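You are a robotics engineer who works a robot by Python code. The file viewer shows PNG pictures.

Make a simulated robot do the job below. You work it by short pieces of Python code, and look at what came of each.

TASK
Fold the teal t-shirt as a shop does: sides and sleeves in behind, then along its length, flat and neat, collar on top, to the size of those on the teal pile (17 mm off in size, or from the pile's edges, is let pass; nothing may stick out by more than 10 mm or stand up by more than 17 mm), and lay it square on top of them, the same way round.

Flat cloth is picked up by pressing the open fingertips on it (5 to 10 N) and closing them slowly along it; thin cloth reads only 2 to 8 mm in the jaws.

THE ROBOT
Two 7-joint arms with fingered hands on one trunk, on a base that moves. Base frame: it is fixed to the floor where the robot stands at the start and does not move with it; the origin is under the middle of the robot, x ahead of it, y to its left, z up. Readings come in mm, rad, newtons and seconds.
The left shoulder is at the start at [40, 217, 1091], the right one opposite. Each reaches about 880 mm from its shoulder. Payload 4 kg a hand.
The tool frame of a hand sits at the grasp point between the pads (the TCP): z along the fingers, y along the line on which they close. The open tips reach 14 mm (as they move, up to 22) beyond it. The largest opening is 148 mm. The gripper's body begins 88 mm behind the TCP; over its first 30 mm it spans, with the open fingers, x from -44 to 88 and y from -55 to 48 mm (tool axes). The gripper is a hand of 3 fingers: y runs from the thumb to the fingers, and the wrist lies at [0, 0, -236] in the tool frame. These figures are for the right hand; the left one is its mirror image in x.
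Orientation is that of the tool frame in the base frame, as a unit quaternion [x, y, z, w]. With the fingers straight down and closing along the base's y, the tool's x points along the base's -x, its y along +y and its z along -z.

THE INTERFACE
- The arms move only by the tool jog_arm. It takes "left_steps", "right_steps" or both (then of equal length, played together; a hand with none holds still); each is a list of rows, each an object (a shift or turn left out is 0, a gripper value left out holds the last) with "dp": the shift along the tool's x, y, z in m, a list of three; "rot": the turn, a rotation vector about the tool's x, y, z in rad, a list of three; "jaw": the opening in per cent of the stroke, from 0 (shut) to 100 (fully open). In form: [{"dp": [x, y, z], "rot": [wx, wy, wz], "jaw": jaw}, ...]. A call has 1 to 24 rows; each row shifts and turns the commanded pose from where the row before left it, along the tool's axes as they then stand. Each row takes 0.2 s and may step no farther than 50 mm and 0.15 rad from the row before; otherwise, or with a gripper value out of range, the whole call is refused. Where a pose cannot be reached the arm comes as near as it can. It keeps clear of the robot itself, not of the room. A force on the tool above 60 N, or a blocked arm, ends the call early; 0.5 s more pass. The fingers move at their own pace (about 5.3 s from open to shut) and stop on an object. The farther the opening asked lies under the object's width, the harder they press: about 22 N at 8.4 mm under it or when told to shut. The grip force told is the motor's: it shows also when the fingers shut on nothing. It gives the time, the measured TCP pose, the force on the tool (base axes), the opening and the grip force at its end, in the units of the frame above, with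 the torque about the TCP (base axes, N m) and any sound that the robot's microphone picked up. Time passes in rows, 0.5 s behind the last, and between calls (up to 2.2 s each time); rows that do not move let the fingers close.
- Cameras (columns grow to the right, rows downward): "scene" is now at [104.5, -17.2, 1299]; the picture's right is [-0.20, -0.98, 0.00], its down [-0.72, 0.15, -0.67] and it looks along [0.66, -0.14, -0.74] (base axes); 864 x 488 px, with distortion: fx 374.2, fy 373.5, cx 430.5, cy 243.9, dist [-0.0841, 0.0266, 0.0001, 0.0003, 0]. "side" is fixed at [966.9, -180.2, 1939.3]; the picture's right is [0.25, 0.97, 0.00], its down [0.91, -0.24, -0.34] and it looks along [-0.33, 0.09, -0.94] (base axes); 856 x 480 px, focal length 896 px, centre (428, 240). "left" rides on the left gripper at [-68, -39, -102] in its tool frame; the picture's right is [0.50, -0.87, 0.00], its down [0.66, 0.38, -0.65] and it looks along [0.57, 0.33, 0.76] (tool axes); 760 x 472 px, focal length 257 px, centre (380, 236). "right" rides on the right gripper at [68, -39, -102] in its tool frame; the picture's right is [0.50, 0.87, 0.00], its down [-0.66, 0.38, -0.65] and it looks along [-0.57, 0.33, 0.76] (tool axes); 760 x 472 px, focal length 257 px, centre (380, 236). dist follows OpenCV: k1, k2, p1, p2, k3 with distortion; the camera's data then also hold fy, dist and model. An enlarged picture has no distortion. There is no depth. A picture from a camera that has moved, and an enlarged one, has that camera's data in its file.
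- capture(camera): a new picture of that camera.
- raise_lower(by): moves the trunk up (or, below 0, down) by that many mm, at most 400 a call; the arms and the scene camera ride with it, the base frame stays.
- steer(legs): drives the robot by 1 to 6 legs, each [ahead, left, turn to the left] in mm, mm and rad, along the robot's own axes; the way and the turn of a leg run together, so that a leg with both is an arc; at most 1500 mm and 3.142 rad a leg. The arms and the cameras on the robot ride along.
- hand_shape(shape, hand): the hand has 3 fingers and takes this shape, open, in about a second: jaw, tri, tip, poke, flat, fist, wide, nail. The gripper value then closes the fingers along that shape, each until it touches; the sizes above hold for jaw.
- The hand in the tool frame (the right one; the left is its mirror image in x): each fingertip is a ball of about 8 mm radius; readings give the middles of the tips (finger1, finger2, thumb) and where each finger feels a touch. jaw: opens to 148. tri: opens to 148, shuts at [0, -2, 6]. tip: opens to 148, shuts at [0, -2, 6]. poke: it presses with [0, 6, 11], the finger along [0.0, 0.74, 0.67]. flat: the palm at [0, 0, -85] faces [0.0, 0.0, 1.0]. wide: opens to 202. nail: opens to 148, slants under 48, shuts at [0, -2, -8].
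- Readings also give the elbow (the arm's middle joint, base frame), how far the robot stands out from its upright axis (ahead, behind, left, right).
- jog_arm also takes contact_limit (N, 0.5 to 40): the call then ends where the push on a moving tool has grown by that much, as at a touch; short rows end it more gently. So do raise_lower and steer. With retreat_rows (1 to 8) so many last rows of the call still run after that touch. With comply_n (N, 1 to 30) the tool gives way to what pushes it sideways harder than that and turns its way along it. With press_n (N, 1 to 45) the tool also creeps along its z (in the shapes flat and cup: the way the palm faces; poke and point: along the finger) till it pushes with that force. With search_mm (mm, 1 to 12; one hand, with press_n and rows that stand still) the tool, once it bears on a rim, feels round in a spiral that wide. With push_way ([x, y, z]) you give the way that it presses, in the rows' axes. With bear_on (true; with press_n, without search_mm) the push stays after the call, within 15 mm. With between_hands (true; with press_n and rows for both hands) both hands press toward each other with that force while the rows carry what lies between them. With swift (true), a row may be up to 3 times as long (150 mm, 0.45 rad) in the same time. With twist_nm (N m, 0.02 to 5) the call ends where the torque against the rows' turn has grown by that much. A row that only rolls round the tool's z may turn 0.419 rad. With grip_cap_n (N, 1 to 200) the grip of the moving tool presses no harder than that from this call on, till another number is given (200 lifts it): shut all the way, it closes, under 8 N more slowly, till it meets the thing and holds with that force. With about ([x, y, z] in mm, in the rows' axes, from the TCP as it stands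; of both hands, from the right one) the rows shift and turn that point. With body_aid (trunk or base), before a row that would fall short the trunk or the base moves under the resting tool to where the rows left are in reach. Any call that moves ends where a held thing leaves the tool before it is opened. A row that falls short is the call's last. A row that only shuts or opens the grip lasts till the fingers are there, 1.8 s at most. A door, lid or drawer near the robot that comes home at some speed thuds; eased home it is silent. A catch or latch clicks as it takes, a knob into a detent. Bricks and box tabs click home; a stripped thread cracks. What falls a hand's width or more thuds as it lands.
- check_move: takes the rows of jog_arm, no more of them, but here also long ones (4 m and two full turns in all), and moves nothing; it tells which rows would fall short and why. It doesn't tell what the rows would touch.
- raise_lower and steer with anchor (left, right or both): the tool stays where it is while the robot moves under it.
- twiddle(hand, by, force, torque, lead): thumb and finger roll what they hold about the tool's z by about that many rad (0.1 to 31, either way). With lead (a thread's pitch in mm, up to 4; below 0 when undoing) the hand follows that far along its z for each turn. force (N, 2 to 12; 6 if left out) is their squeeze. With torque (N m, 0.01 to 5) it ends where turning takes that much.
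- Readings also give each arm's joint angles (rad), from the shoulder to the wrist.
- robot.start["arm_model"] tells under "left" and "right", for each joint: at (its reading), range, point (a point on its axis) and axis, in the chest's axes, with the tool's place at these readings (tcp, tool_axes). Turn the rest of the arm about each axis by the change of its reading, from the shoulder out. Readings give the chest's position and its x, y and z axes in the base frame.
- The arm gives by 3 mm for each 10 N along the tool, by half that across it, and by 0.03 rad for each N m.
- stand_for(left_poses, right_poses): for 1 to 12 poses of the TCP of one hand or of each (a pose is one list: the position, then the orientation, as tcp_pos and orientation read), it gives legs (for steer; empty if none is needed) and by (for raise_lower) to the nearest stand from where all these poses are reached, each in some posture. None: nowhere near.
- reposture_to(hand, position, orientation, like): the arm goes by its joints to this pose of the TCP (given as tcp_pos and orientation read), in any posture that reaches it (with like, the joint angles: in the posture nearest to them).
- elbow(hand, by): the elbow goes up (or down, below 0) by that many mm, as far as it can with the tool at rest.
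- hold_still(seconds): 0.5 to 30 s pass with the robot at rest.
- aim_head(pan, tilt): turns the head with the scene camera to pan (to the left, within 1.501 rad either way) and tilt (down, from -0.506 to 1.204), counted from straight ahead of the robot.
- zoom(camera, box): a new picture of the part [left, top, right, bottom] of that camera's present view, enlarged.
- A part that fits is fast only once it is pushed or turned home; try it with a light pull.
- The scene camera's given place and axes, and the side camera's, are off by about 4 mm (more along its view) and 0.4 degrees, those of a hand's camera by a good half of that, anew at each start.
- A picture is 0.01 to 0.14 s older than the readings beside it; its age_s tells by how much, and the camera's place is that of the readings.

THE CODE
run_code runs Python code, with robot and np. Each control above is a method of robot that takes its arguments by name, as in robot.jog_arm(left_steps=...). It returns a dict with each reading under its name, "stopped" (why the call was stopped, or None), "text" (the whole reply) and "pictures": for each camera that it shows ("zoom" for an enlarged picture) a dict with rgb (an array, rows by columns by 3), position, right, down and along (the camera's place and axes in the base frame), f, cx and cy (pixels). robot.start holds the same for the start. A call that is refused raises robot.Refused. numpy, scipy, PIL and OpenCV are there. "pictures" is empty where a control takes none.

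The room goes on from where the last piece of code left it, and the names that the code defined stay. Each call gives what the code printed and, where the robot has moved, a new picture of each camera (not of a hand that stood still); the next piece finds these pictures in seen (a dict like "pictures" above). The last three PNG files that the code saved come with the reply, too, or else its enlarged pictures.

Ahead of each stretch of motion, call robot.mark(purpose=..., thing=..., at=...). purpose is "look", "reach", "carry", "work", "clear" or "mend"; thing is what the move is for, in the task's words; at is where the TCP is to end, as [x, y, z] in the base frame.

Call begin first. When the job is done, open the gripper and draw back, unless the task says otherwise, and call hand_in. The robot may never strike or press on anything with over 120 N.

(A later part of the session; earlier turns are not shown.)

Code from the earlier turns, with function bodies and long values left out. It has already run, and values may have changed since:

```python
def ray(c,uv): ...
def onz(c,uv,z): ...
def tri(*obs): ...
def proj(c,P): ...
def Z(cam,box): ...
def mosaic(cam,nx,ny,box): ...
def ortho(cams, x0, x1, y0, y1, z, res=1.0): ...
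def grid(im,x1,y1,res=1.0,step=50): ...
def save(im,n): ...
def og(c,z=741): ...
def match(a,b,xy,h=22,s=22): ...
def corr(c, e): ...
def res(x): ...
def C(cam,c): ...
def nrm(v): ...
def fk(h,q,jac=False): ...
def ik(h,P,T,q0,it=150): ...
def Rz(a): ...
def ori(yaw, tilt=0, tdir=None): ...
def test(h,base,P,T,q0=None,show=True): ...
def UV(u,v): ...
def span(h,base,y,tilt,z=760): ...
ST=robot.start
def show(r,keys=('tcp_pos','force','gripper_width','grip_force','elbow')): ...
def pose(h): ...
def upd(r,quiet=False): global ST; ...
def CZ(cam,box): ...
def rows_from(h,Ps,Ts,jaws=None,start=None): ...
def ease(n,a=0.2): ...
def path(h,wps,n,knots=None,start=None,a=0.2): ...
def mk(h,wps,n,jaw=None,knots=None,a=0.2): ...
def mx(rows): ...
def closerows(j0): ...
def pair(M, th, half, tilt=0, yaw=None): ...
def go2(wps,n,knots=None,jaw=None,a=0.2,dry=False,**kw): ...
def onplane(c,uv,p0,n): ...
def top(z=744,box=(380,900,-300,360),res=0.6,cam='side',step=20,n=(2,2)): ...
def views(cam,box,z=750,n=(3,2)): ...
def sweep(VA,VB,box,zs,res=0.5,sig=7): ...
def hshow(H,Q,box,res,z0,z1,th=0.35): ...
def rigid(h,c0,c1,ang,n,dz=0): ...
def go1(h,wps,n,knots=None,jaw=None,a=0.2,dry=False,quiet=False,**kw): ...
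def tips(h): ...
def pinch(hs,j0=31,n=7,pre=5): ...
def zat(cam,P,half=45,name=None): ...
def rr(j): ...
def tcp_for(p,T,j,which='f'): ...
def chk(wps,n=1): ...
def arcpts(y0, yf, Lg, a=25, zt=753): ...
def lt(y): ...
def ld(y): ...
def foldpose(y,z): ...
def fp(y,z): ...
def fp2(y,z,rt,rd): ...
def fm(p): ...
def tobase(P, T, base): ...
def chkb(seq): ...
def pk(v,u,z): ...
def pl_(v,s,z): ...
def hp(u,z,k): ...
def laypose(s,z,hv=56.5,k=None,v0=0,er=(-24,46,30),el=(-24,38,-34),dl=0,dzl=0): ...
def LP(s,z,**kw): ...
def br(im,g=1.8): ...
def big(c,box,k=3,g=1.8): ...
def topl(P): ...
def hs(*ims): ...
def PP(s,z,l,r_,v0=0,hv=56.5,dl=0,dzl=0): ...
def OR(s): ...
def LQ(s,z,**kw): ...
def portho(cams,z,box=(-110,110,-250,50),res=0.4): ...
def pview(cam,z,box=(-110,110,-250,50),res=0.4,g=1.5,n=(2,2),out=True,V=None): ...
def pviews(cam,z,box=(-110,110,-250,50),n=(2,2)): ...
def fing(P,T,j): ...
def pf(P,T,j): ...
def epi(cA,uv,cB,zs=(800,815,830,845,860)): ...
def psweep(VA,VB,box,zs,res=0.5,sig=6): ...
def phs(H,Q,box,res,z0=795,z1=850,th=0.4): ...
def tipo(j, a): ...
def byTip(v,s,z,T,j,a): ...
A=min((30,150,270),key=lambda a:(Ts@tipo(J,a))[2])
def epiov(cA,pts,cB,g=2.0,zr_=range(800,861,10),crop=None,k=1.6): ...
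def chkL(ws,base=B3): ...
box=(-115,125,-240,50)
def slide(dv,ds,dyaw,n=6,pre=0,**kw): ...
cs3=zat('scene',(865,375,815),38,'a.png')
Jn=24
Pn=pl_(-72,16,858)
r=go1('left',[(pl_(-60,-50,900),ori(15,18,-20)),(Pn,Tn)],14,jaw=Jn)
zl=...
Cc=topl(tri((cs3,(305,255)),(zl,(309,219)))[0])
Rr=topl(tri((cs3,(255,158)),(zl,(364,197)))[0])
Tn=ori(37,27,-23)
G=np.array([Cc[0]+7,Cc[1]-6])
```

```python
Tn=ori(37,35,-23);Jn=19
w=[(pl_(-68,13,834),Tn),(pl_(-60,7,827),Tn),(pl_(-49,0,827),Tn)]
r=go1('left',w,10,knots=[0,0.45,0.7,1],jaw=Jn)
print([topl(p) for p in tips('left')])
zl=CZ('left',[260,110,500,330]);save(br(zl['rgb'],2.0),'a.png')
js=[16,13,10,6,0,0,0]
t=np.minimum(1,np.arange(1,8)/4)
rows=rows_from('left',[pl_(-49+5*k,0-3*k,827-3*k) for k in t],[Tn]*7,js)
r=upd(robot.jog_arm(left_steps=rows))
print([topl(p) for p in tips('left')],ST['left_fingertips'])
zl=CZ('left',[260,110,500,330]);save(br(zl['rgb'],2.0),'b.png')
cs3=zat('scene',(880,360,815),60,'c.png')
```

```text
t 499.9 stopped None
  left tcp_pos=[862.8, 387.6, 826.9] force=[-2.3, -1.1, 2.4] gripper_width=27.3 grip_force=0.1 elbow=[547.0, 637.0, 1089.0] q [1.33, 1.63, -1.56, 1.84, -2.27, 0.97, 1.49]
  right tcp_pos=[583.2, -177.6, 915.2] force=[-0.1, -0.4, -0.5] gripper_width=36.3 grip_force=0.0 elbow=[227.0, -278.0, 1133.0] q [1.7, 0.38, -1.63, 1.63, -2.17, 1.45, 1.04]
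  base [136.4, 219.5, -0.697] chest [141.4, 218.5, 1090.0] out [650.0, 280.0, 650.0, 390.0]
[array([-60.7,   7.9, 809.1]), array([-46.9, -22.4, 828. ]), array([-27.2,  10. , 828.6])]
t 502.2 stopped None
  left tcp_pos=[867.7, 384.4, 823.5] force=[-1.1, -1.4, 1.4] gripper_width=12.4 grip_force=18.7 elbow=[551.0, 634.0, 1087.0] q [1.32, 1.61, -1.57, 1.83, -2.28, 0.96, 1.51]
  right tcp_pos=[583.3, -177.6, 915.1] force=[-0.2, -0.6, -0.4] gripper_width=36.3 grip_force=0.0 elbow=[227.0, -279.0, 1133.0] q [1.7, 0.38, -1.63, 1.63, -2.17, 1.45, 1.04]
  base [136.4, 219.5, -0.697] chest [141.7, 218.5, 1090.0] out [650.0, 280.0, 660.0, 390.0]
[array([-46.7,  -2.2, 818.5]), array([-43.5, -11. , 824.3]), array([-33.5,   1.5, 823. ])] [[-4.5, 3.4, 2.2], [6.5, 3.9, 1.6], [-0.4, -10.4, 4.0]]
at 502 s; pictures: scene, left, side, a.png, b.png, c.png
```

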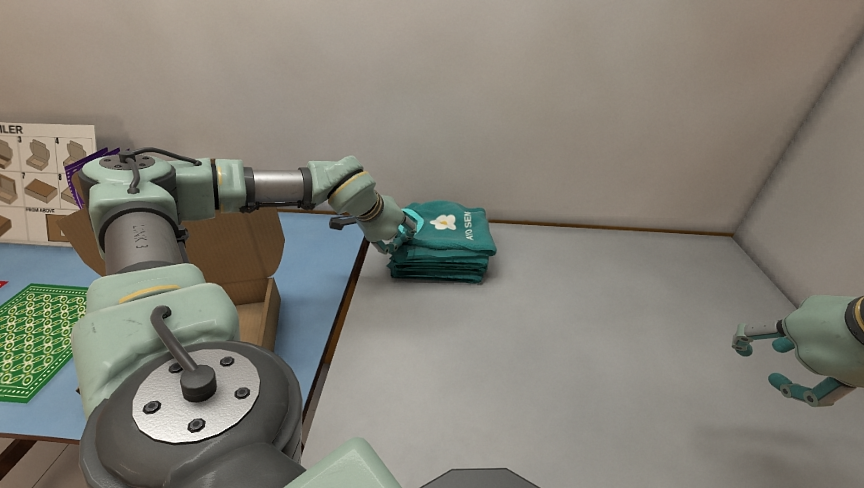

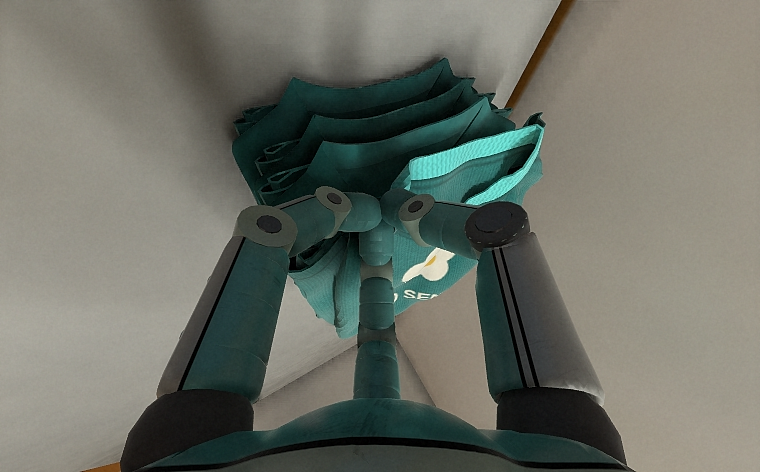

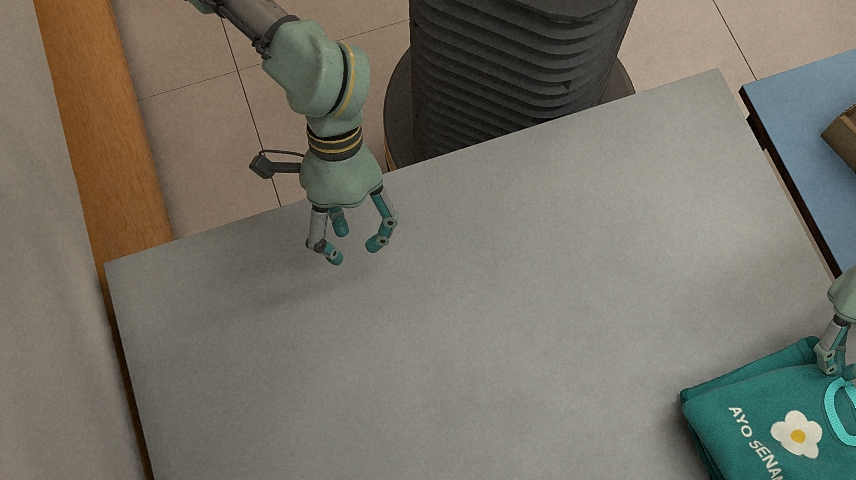

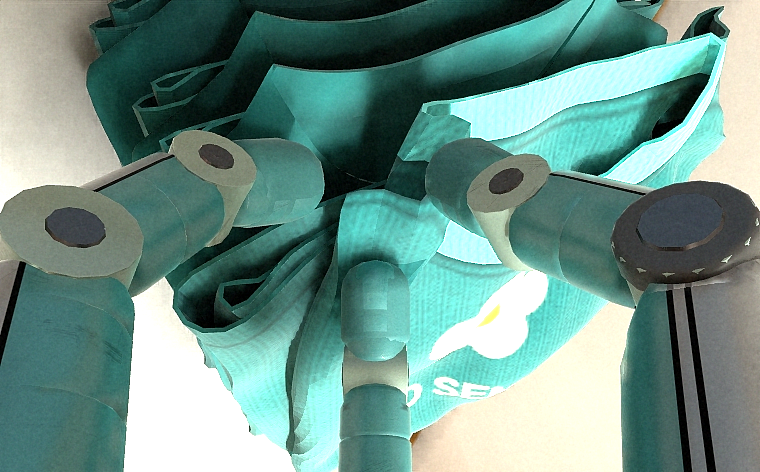

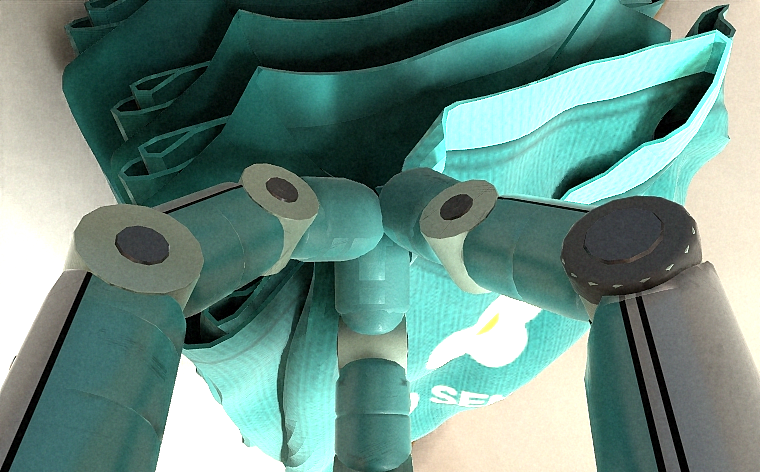

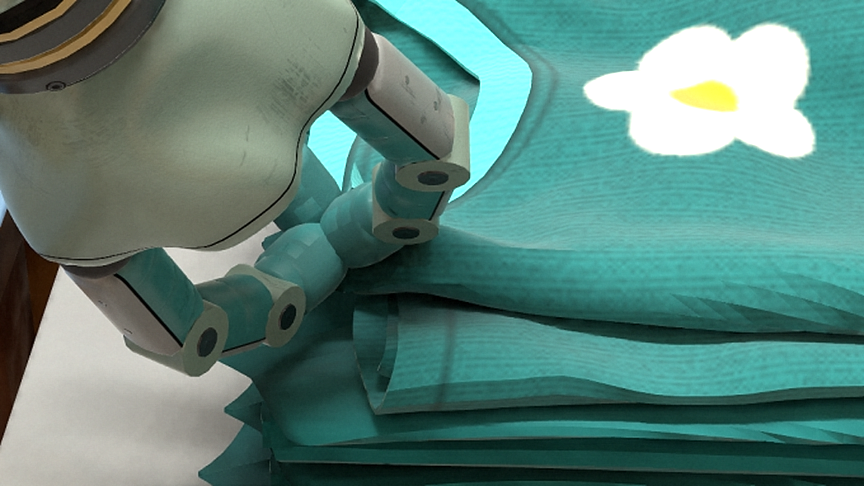

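```python
robot.mark(purpose='work',thing='teal t-shirt',at=[round(v) for v in pl_(-74,-4,826)])
r=go1('left',[(pl_(-53,-3,841),Tn)],5)
print(ST['left_fingertips'])
zl=CZ('left',[260,90,540,330]);save(br(zl['rgb'],2.0),'b.png')
cs3=zat('scene',(880,360,815),60,'c.png')
```

```text
t 503.8 stopped None
  left tcp_pos=[858.2, 383.6, 841.0] force=[-0.7, -1.1, 0.9] gripper_width=11.2 grip_force=22.2 elbow=[544.0, 640.0, 1091.0] q [1.34, 1.64, -1.53, 1.88, -2.29, 1.02, 1.49]
  right tcp_pos=[583.4, -177.6, 915.1] force=[0.1, -0.4, -0.3] gripper_width=36.3 grip_force=0.1 elbow=[227.0, -279.0, 1133.0] q [1.7, 0.38, -1.63, 1.63, -2.17, 1.45, 1.04]
  base [136.4, 219.5, -0.697] chest [141.7, 218.5, 1090.0] out [650.0, 280.0, 650.0, 390.0]
[[-4.5, 3.4, 2.2], [7.0, 3.9, 2.6], [-0.4, -10.4, 4.0]]
at 504 s; pictures: scene, left, side, b.png, c.png
```

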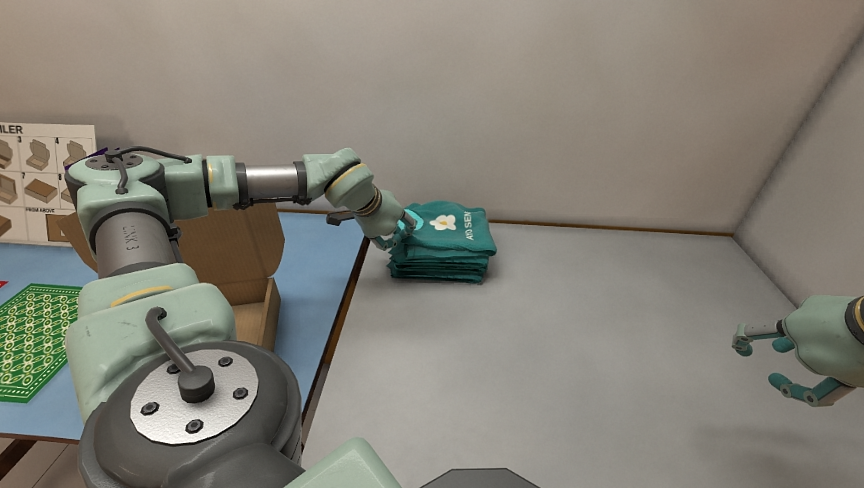

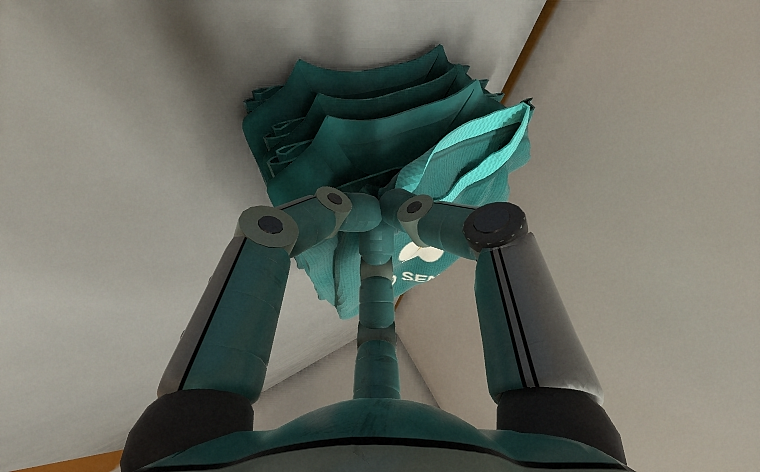

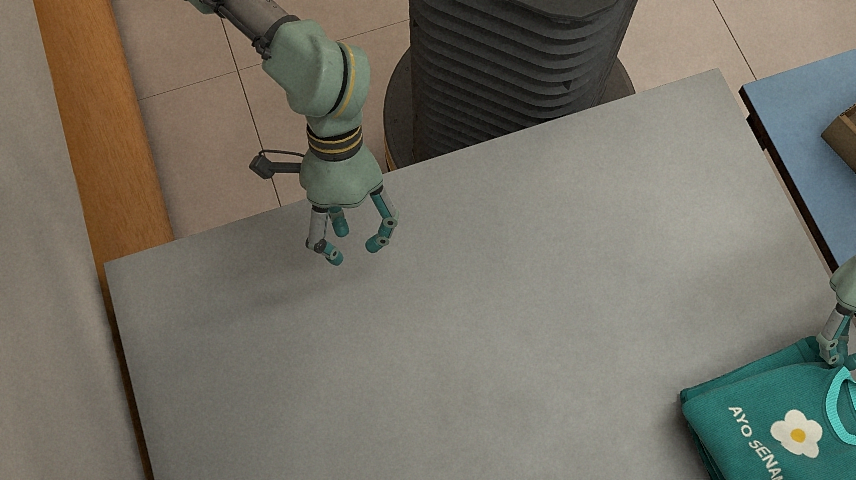

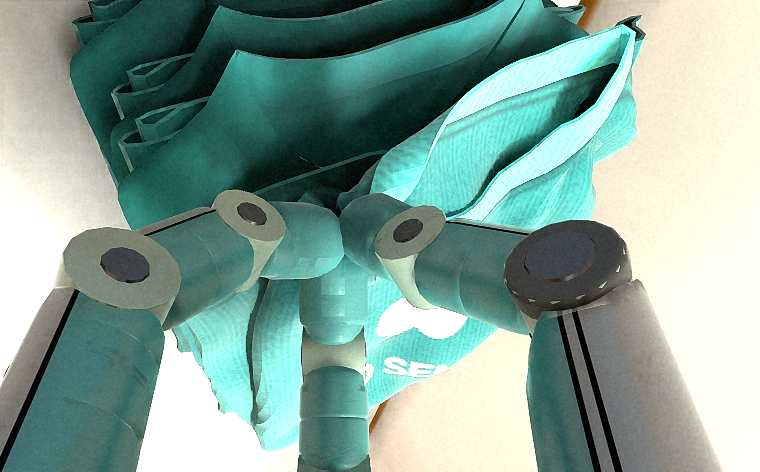

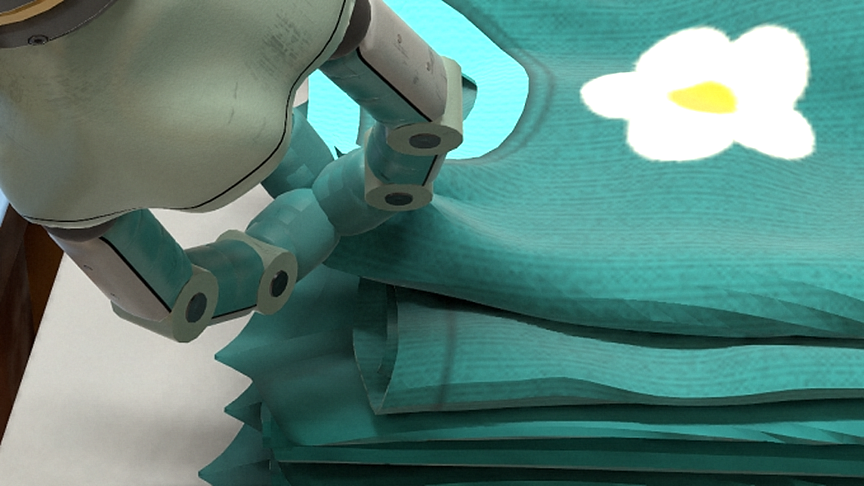

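```python
Tn2=ori(37,35,-15)
r=go1('left',[(pl_(-64,-3,860),Tn),(pl_(-80,0,852),Tn2),(pl_(-80,2,836),Tn2)],14)
cs2=zat('scene',(915,290,810),110,'b.png')
zl=CZ('left',[220,20,600,330]);save(br(zl['rgb'],2.0),'a.png')
save(pview('side',820,box=box,res=0.4),'c.png')
```

```text
t 507.1 stopped None
  left tcp_pos=[830.2, 385.3, 836.1] force=[-0.9, -1.0, 1.2] gripper_width=11.2 grip_force=22.0 elbow=[539.0, 644.0, 1093.0] q [1.3, 1.66, -1.52, 2.02, -2.48, 1.14, 1.61]
  right tcp_pos=[583.3, -177.5, 915.1] force=[-0.1, -0.5, -0.5] gripper_width=36.3 grip_force=0.0 elbow=[227.0, -278.0, 1133.0] q [1.7, 0.38, -1.63, 1.63, -2.17, 1.45, 1.04]
  base [136.4, 219.5, -0.697] chest [141.6, 218.5, 1090.0] out [650.0, 280.0, 650.0, 390.0]
at 507 s; pictures: scene, left, side, b.png, a.png, c.png
```

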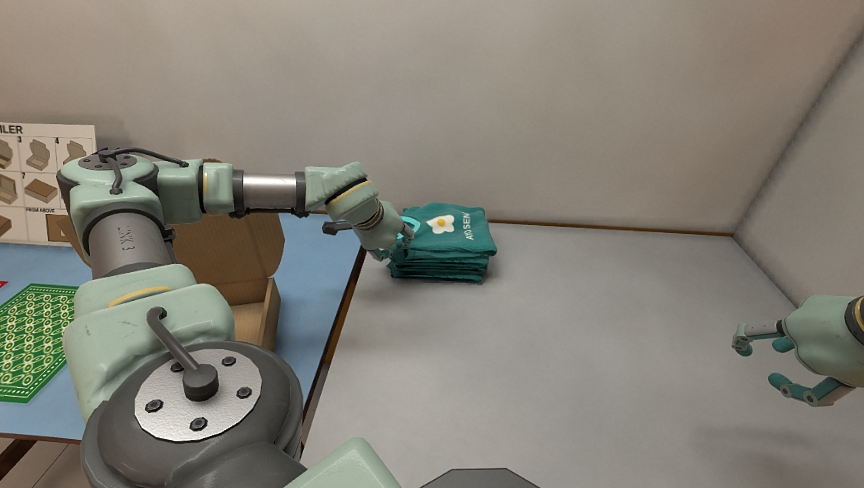

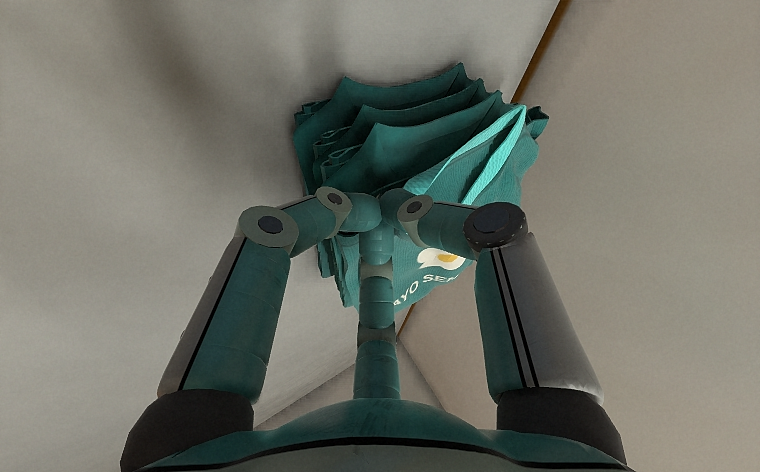

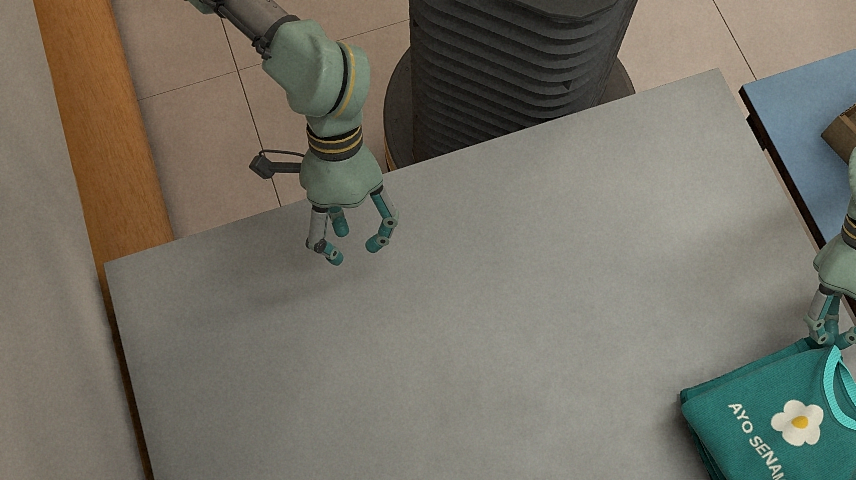

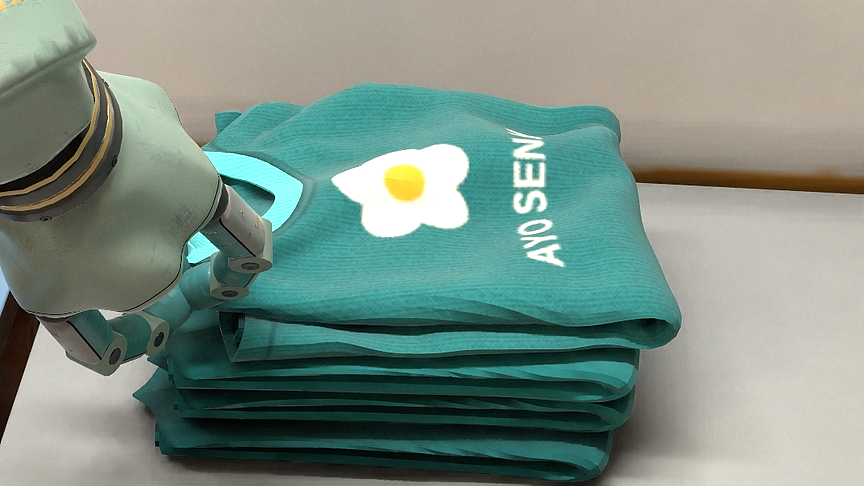

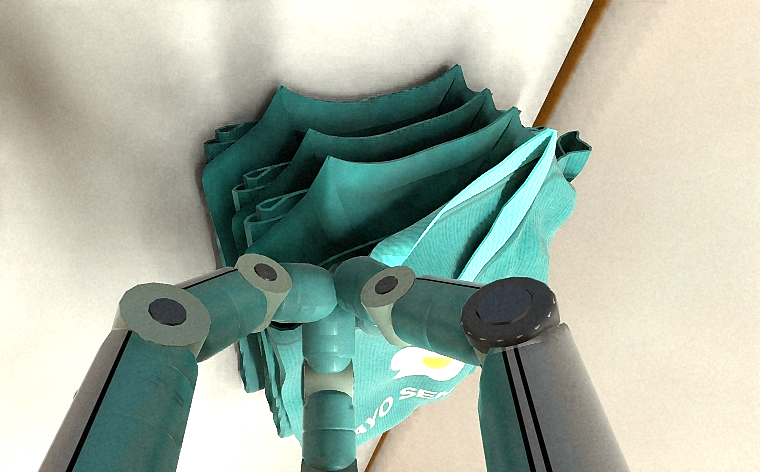

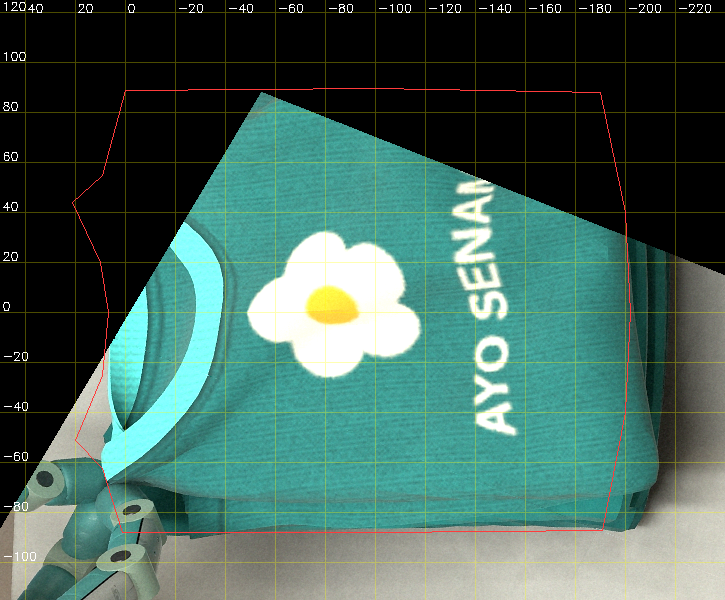

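```python
w=[(pl_(-75,2,827),Tn2),(pl_(-75,4,831),Tn2),(pl_(-80,12,846),Tn2),(pl_(-60,10,890),ori(25,30,-20))]
robot.mark(purpose='clear',thing='teal t-shirt',at=[round(v) for v in pl_(60,-20,915)])
n=16
r=go1('left',w,n,knots=[0,0.2,0.5,0.7,1],jaw=[0,0,0]+list(np.minimum(60,np.arange(1,n-2)*3.8)),a=0.12,quiet=True)
Tv=ori(0,30,-25)
r=go1('left',[(pl_(55,-25,915),Tv)],9,jaw=68)
cs2=zat('scene',(915,290,810),110,'b.png')
VL=pviews('left',815,box,(2,2))
save(hs(pview('left',820,box=box,V=VL,g=2),pview('side',820,box=box)),'c.png');print(topl(VL[0]['position']))
zl=CZ('left',[180,40,560,400]);save(br(zl['rgb'],2.0),'a.png')
```

```text
t 513.4 stopped None
  left tcp_pos=[968.5, 374.2, 915.5] force=[-1.1, -0.9, 0.8] gripper_width=99.2 grip_force=0.0 elbow=[613.0, 560.0, 1088.0] q [1.46, 1.35, -1.31, 1.28, -2.13, 1.4, 0.22]
  right tcp_pos=[583.3, -177.5, 915.0] force=[0.1, 0.0, -0.6] gripper_width=36.3 grip_force=0.1 elbow=[227.0, -279.0, 1134.0] q [1.69, 0.39, -1.63, 1.63, -2.18, 1.45, 1.04]
  base [136.4, 219.5, -0.697] chest [142.2, 218.3, 1092.5] out [650.0, 280.0, 740.0, 390.0]
[  59.4   62.7 1005.8]
at 513 s; pictures: scene, left, side, b.png, c.png, a.png
```

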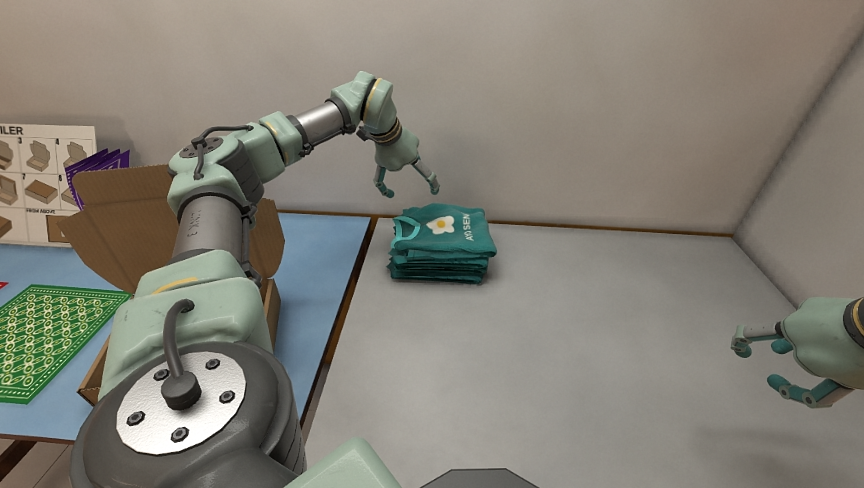

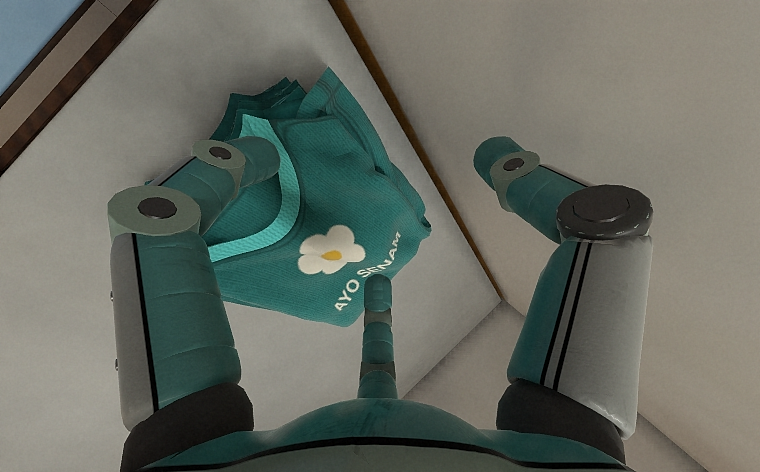

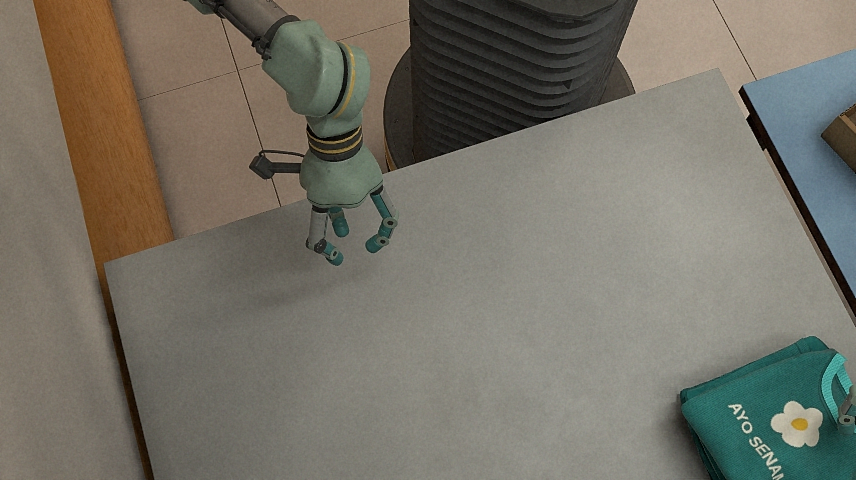

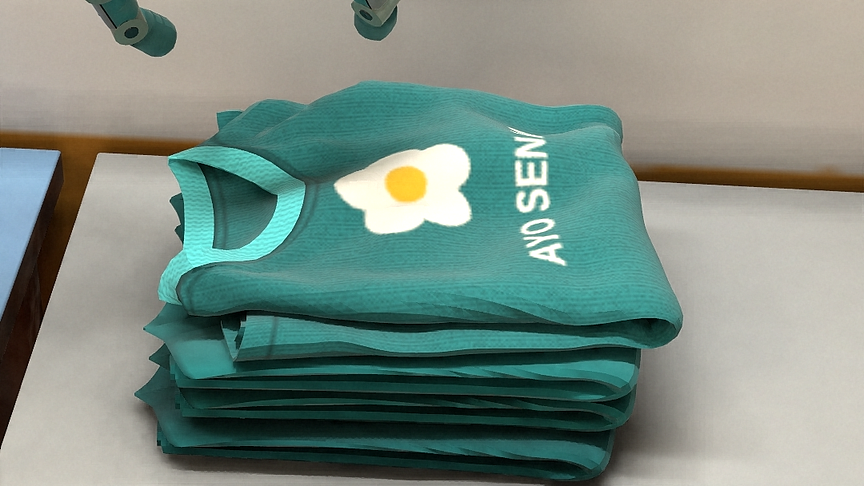

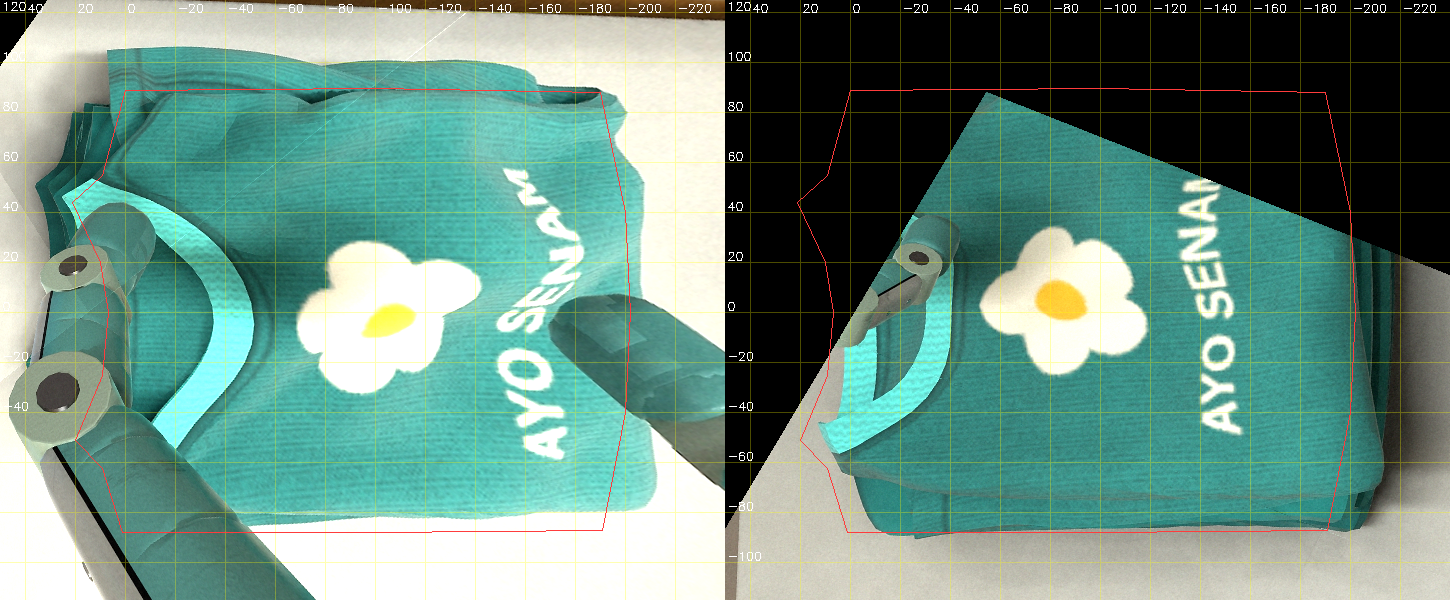

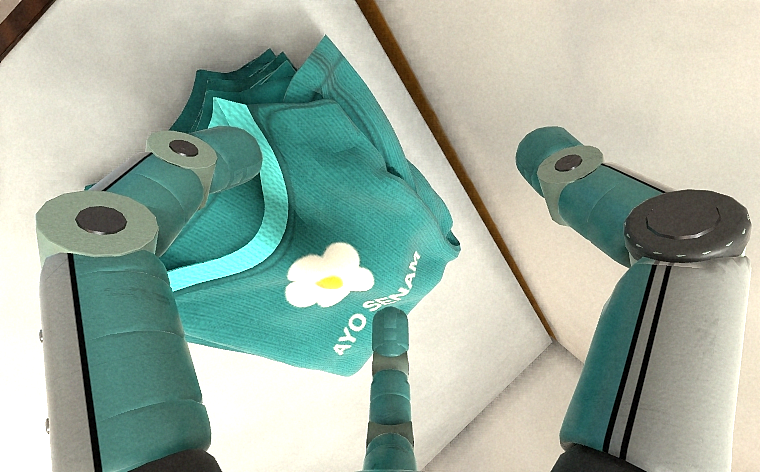

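```python
VA=pviews('side',825,box,(2,3));VB=pviews('scene',825,box,(2,2))
zs=np.arange(795,862,1.0)
H,Q=psweep(VA,VB,box,zs,res=0.4,sig=8)
H2,Q2=psweep(VL,VB,box,zs,res=0.4,sig=8)
H3,Q3=psweep(VL,VA,box,zs,res=0.4,sig=8)
save(hs(phs(H,Q,box,0.4,z1=855),phs(H3,Q3,box,0.4,z1=855)),'a.png')
save(phs(H2,Q2,box,0.4,z1=855),'b.png')
cs3=zat('scene',(965,310,830),70,'c.png')
```

```text
at 513 s; pictures: a.png, b.png, c.png
```

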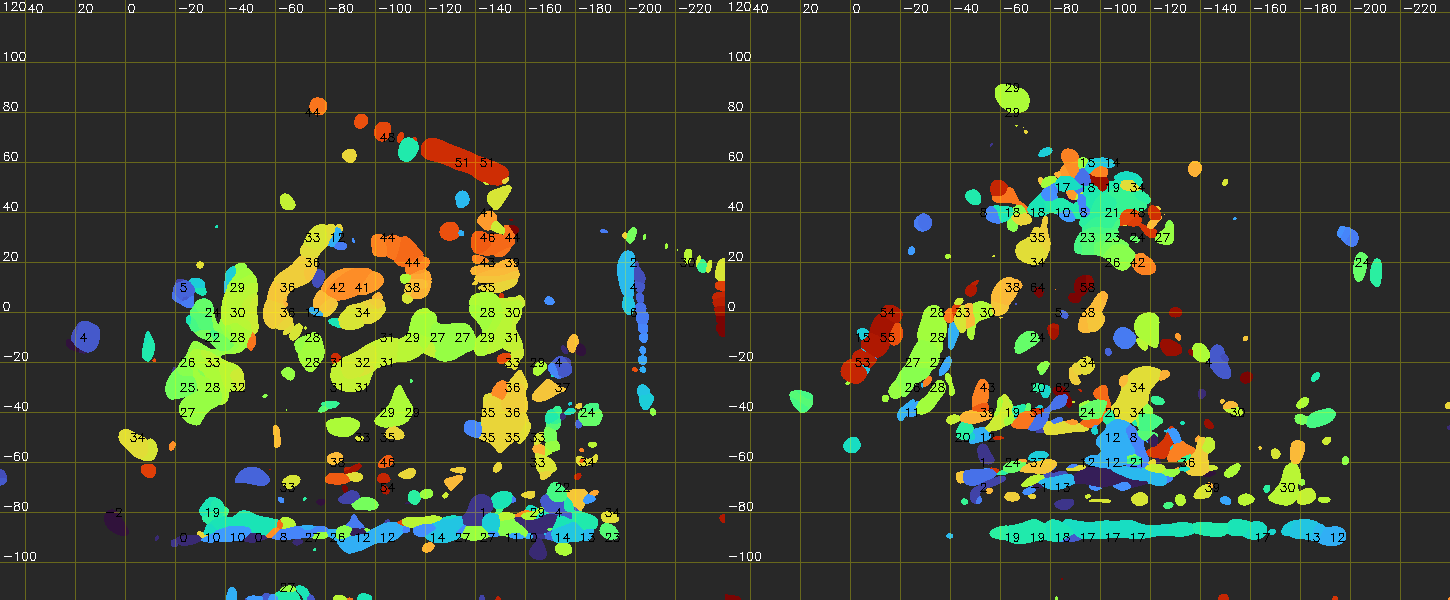

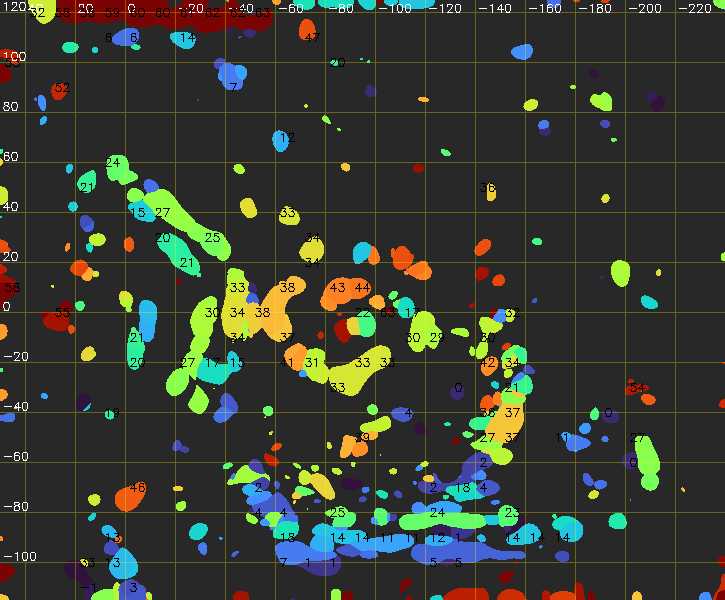

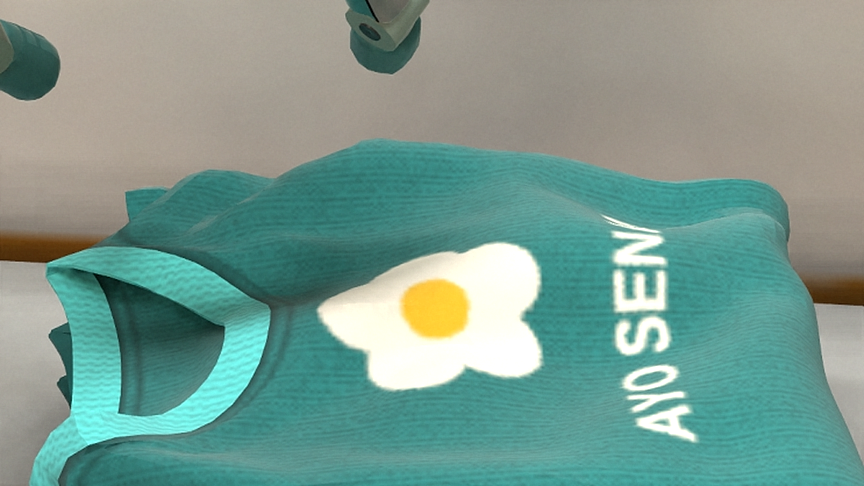

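```python
J=72;Tq=ori(-8,42,-42)
w=[byTip(112,16,848,Tq,J,A),byTip(123,-2,813,Tq,J,A),byTip(106,-3,816,Tq,J,A),byTip(92,-3,820,Tq,J,A),byTip(76,-1,820,Tq,J,A),byTip(76,16,850,Tq,J,A)]
for k in (1,4): print([topl(w[k][0]+w[k][1]@tipo(J,a)) for a in (30,150,270)])
robot.mark(purpose='work',thing='teal t-shirt',at=[round(v) for v in w[4][0]])
r=go1('left',w,24,knots=[0,0.27,0.45,0.58,0.69,0.83,1],jaw=J,a=0.12)
if r:
    cs2=zat('scene',(915,290,810),110,'b.png')
    VL=pviews('left',815,box,(2,2))
    save(pview('left',815,box=box,V=VL,g=2),'c.png');print(topl(VL[0]['position']))
    zl=CZ('left',[180,40,560,400]);save(br(zl['rgb'],2.0),'a.png')
```

```text
[array([ 85.4, -93.3, 852.9]), array([123.,  -2., 813.]), array([180.4, -56.7, 884.1])]
[array([ 38.4, -92.3, 859.9]), array([ 76.,  -1., 820.]), array([133.4, -55.7, 891.1])]
t 518.5 stopped None
  left tcp_pos=[993.6, 373.5, 890.9] force=[-1.7, -1.7, 1.1] gripper_width=107.3 grip_force=0.1 elbow=[607.0, 568.0, 1068.0] q [1.2, 1.36, -1.15, 1.12, -1.69, 1.05, -0.08]
  right tcp_pos=[583.3, -177.7, 915.1] force=[-0.2, -1.2, -1.5] gripper_width=36.3 grip_force=0.1 elbow=[227.0, -279.0, 1134.0] q [1.69, 0.39, -1.63, 1.63, -2.18, 1.45, 1.04]
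  base [136.3, 219.5, -0.697] chest [142.2, 218.3, 1092.5] out [650.0, 280.0, 780.0, 390.0]
[ 92.7  74.1 962.7]
at 519 s; pictures: scene, left, side, b.png, c.png, a.png
```

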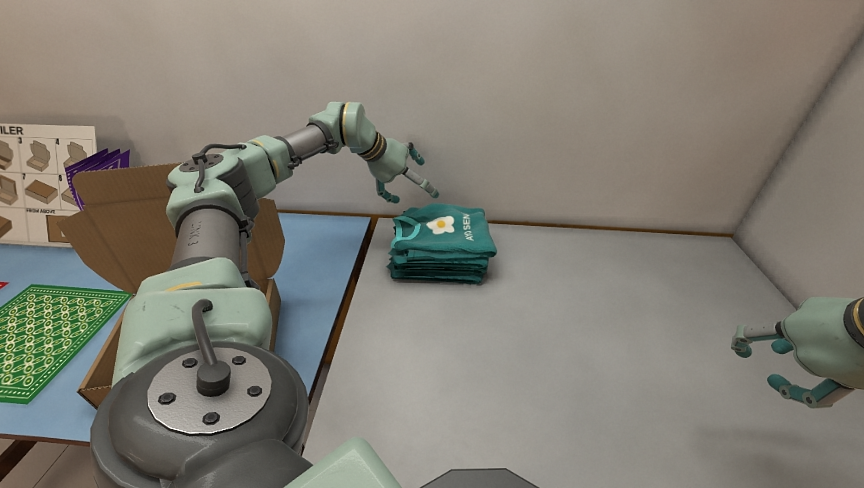

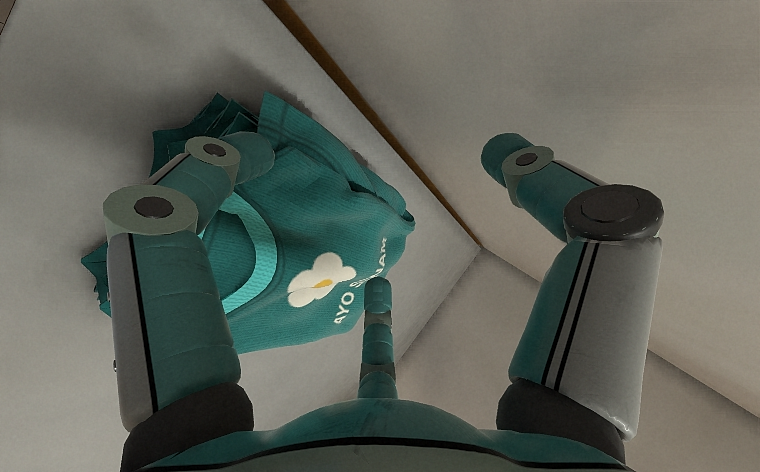

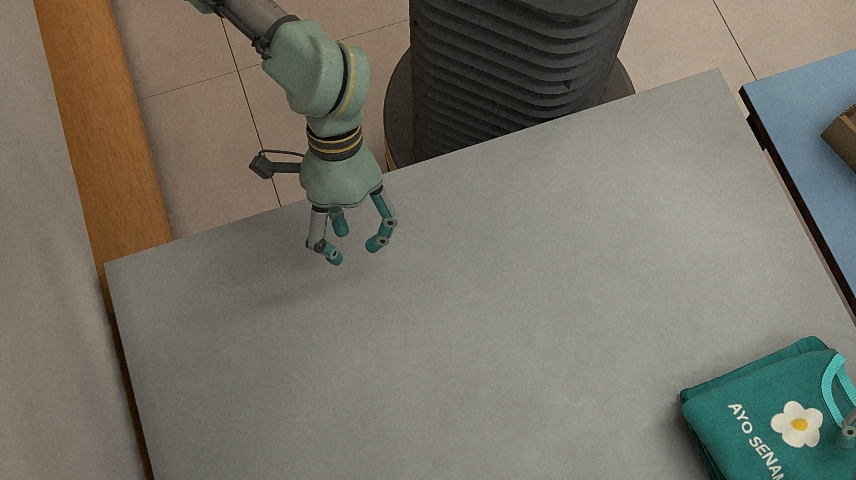

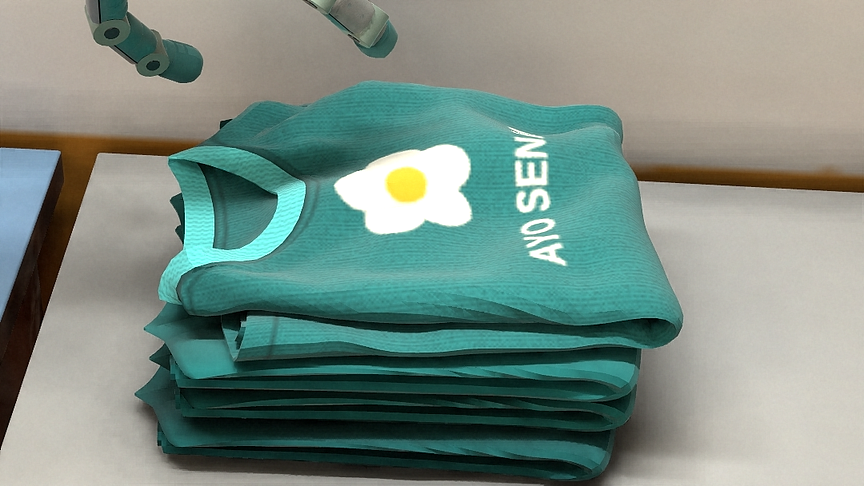

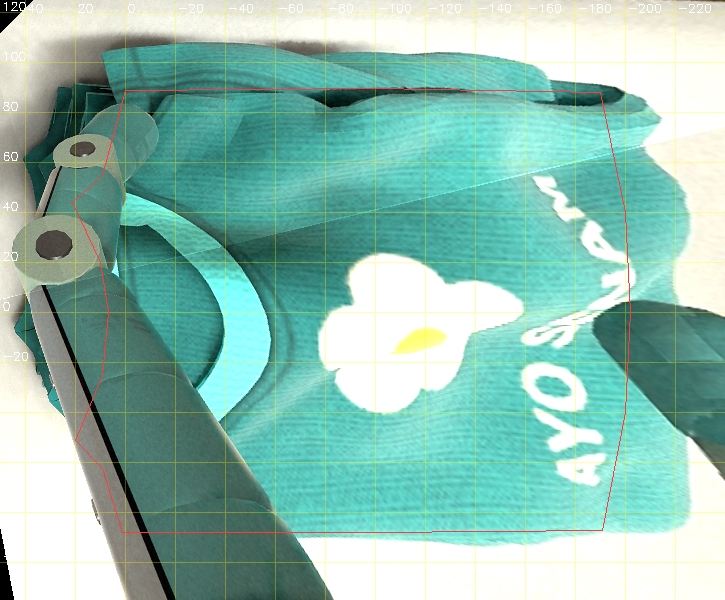

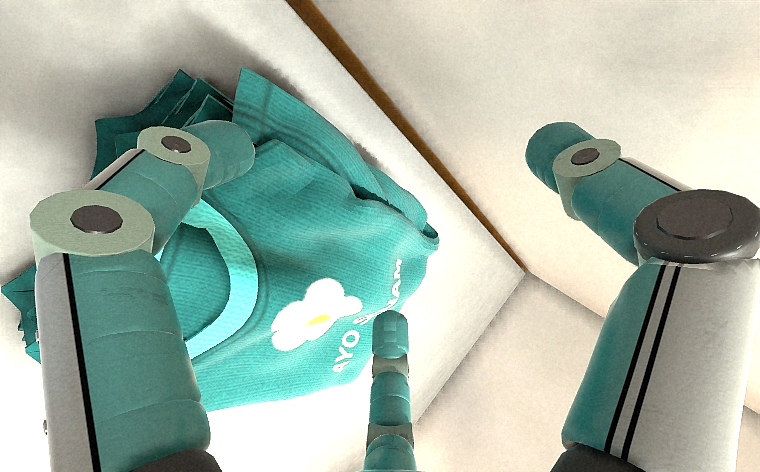

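```python
c0=C('scene',robot.capture(camera='scene')['pictures']['scene'])
for uv in [(735,237),(380,217),(560,227)]: print('table edge',onz(c0,uv,740.4))
for uv in [(760,195),(800,130),(850,55)]:
    o,d=ray(c0,uv);t=(-580+0.078*o[0]-o[1])/(d[1]-0.078*d[0]);print('corner',o+t*d)
Jr=70
for tl in (28,32,36,40):
    Tr_=ori(7,tl,7)
    ws=[(tcp_for(pl_(v,-85,z),Tr_,Jr),Tr_) for v,z in [(118,850),(120,811),(82,820)]]
    print(tl,chk([(w,pose('right')) for w in ws]).split('\n')[0][:140],[topl(ws[1][0]+Tr_@tipo(Jr,a)) for a in (30,150,270)],np.round(ws[1][0]+Tr_@tipo(Jr,270)))
```

```text
table edge [1136.4 -470.9  740.4]
table edge [1063.1  489.1  740.4]
table edge [1099.1    4.2  740.4]
corner [1163.7 -489.2  857.9]
corner [1165.4 -489.1 1029.5]
corner [1164.1 -489.2 1184.6]
28 left hand would fall short: row 2 (row 2: the arm is stretched; short by 10.0 mm and 0.0 rad; another posture of the arm reaches the last po [array([ 120., -137.,  811.]), array([120., -33., 811.]), array([199.5, -85. , 853.3])] [1119.  333.  853.]
32 every row is in reach [array([ 120., -137.,  811.]), array([120., -33., 811.]), array([196.3, -85. , 858.7])] [1116.  333.  859.]
36 every row is in reach [array([ 120., -137.,  811.]), array([120., -33., 811.]), array([192.8, -85. , 863.9])] [1112.  332.  864.]
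40 every row is in reach [array([ 120., -137.,  811.]), array([120., -33., 811.]), array([188.9, -85. , 868.9])] [1108.  332.  869.]
at 519 s; pictures: scene, side
```

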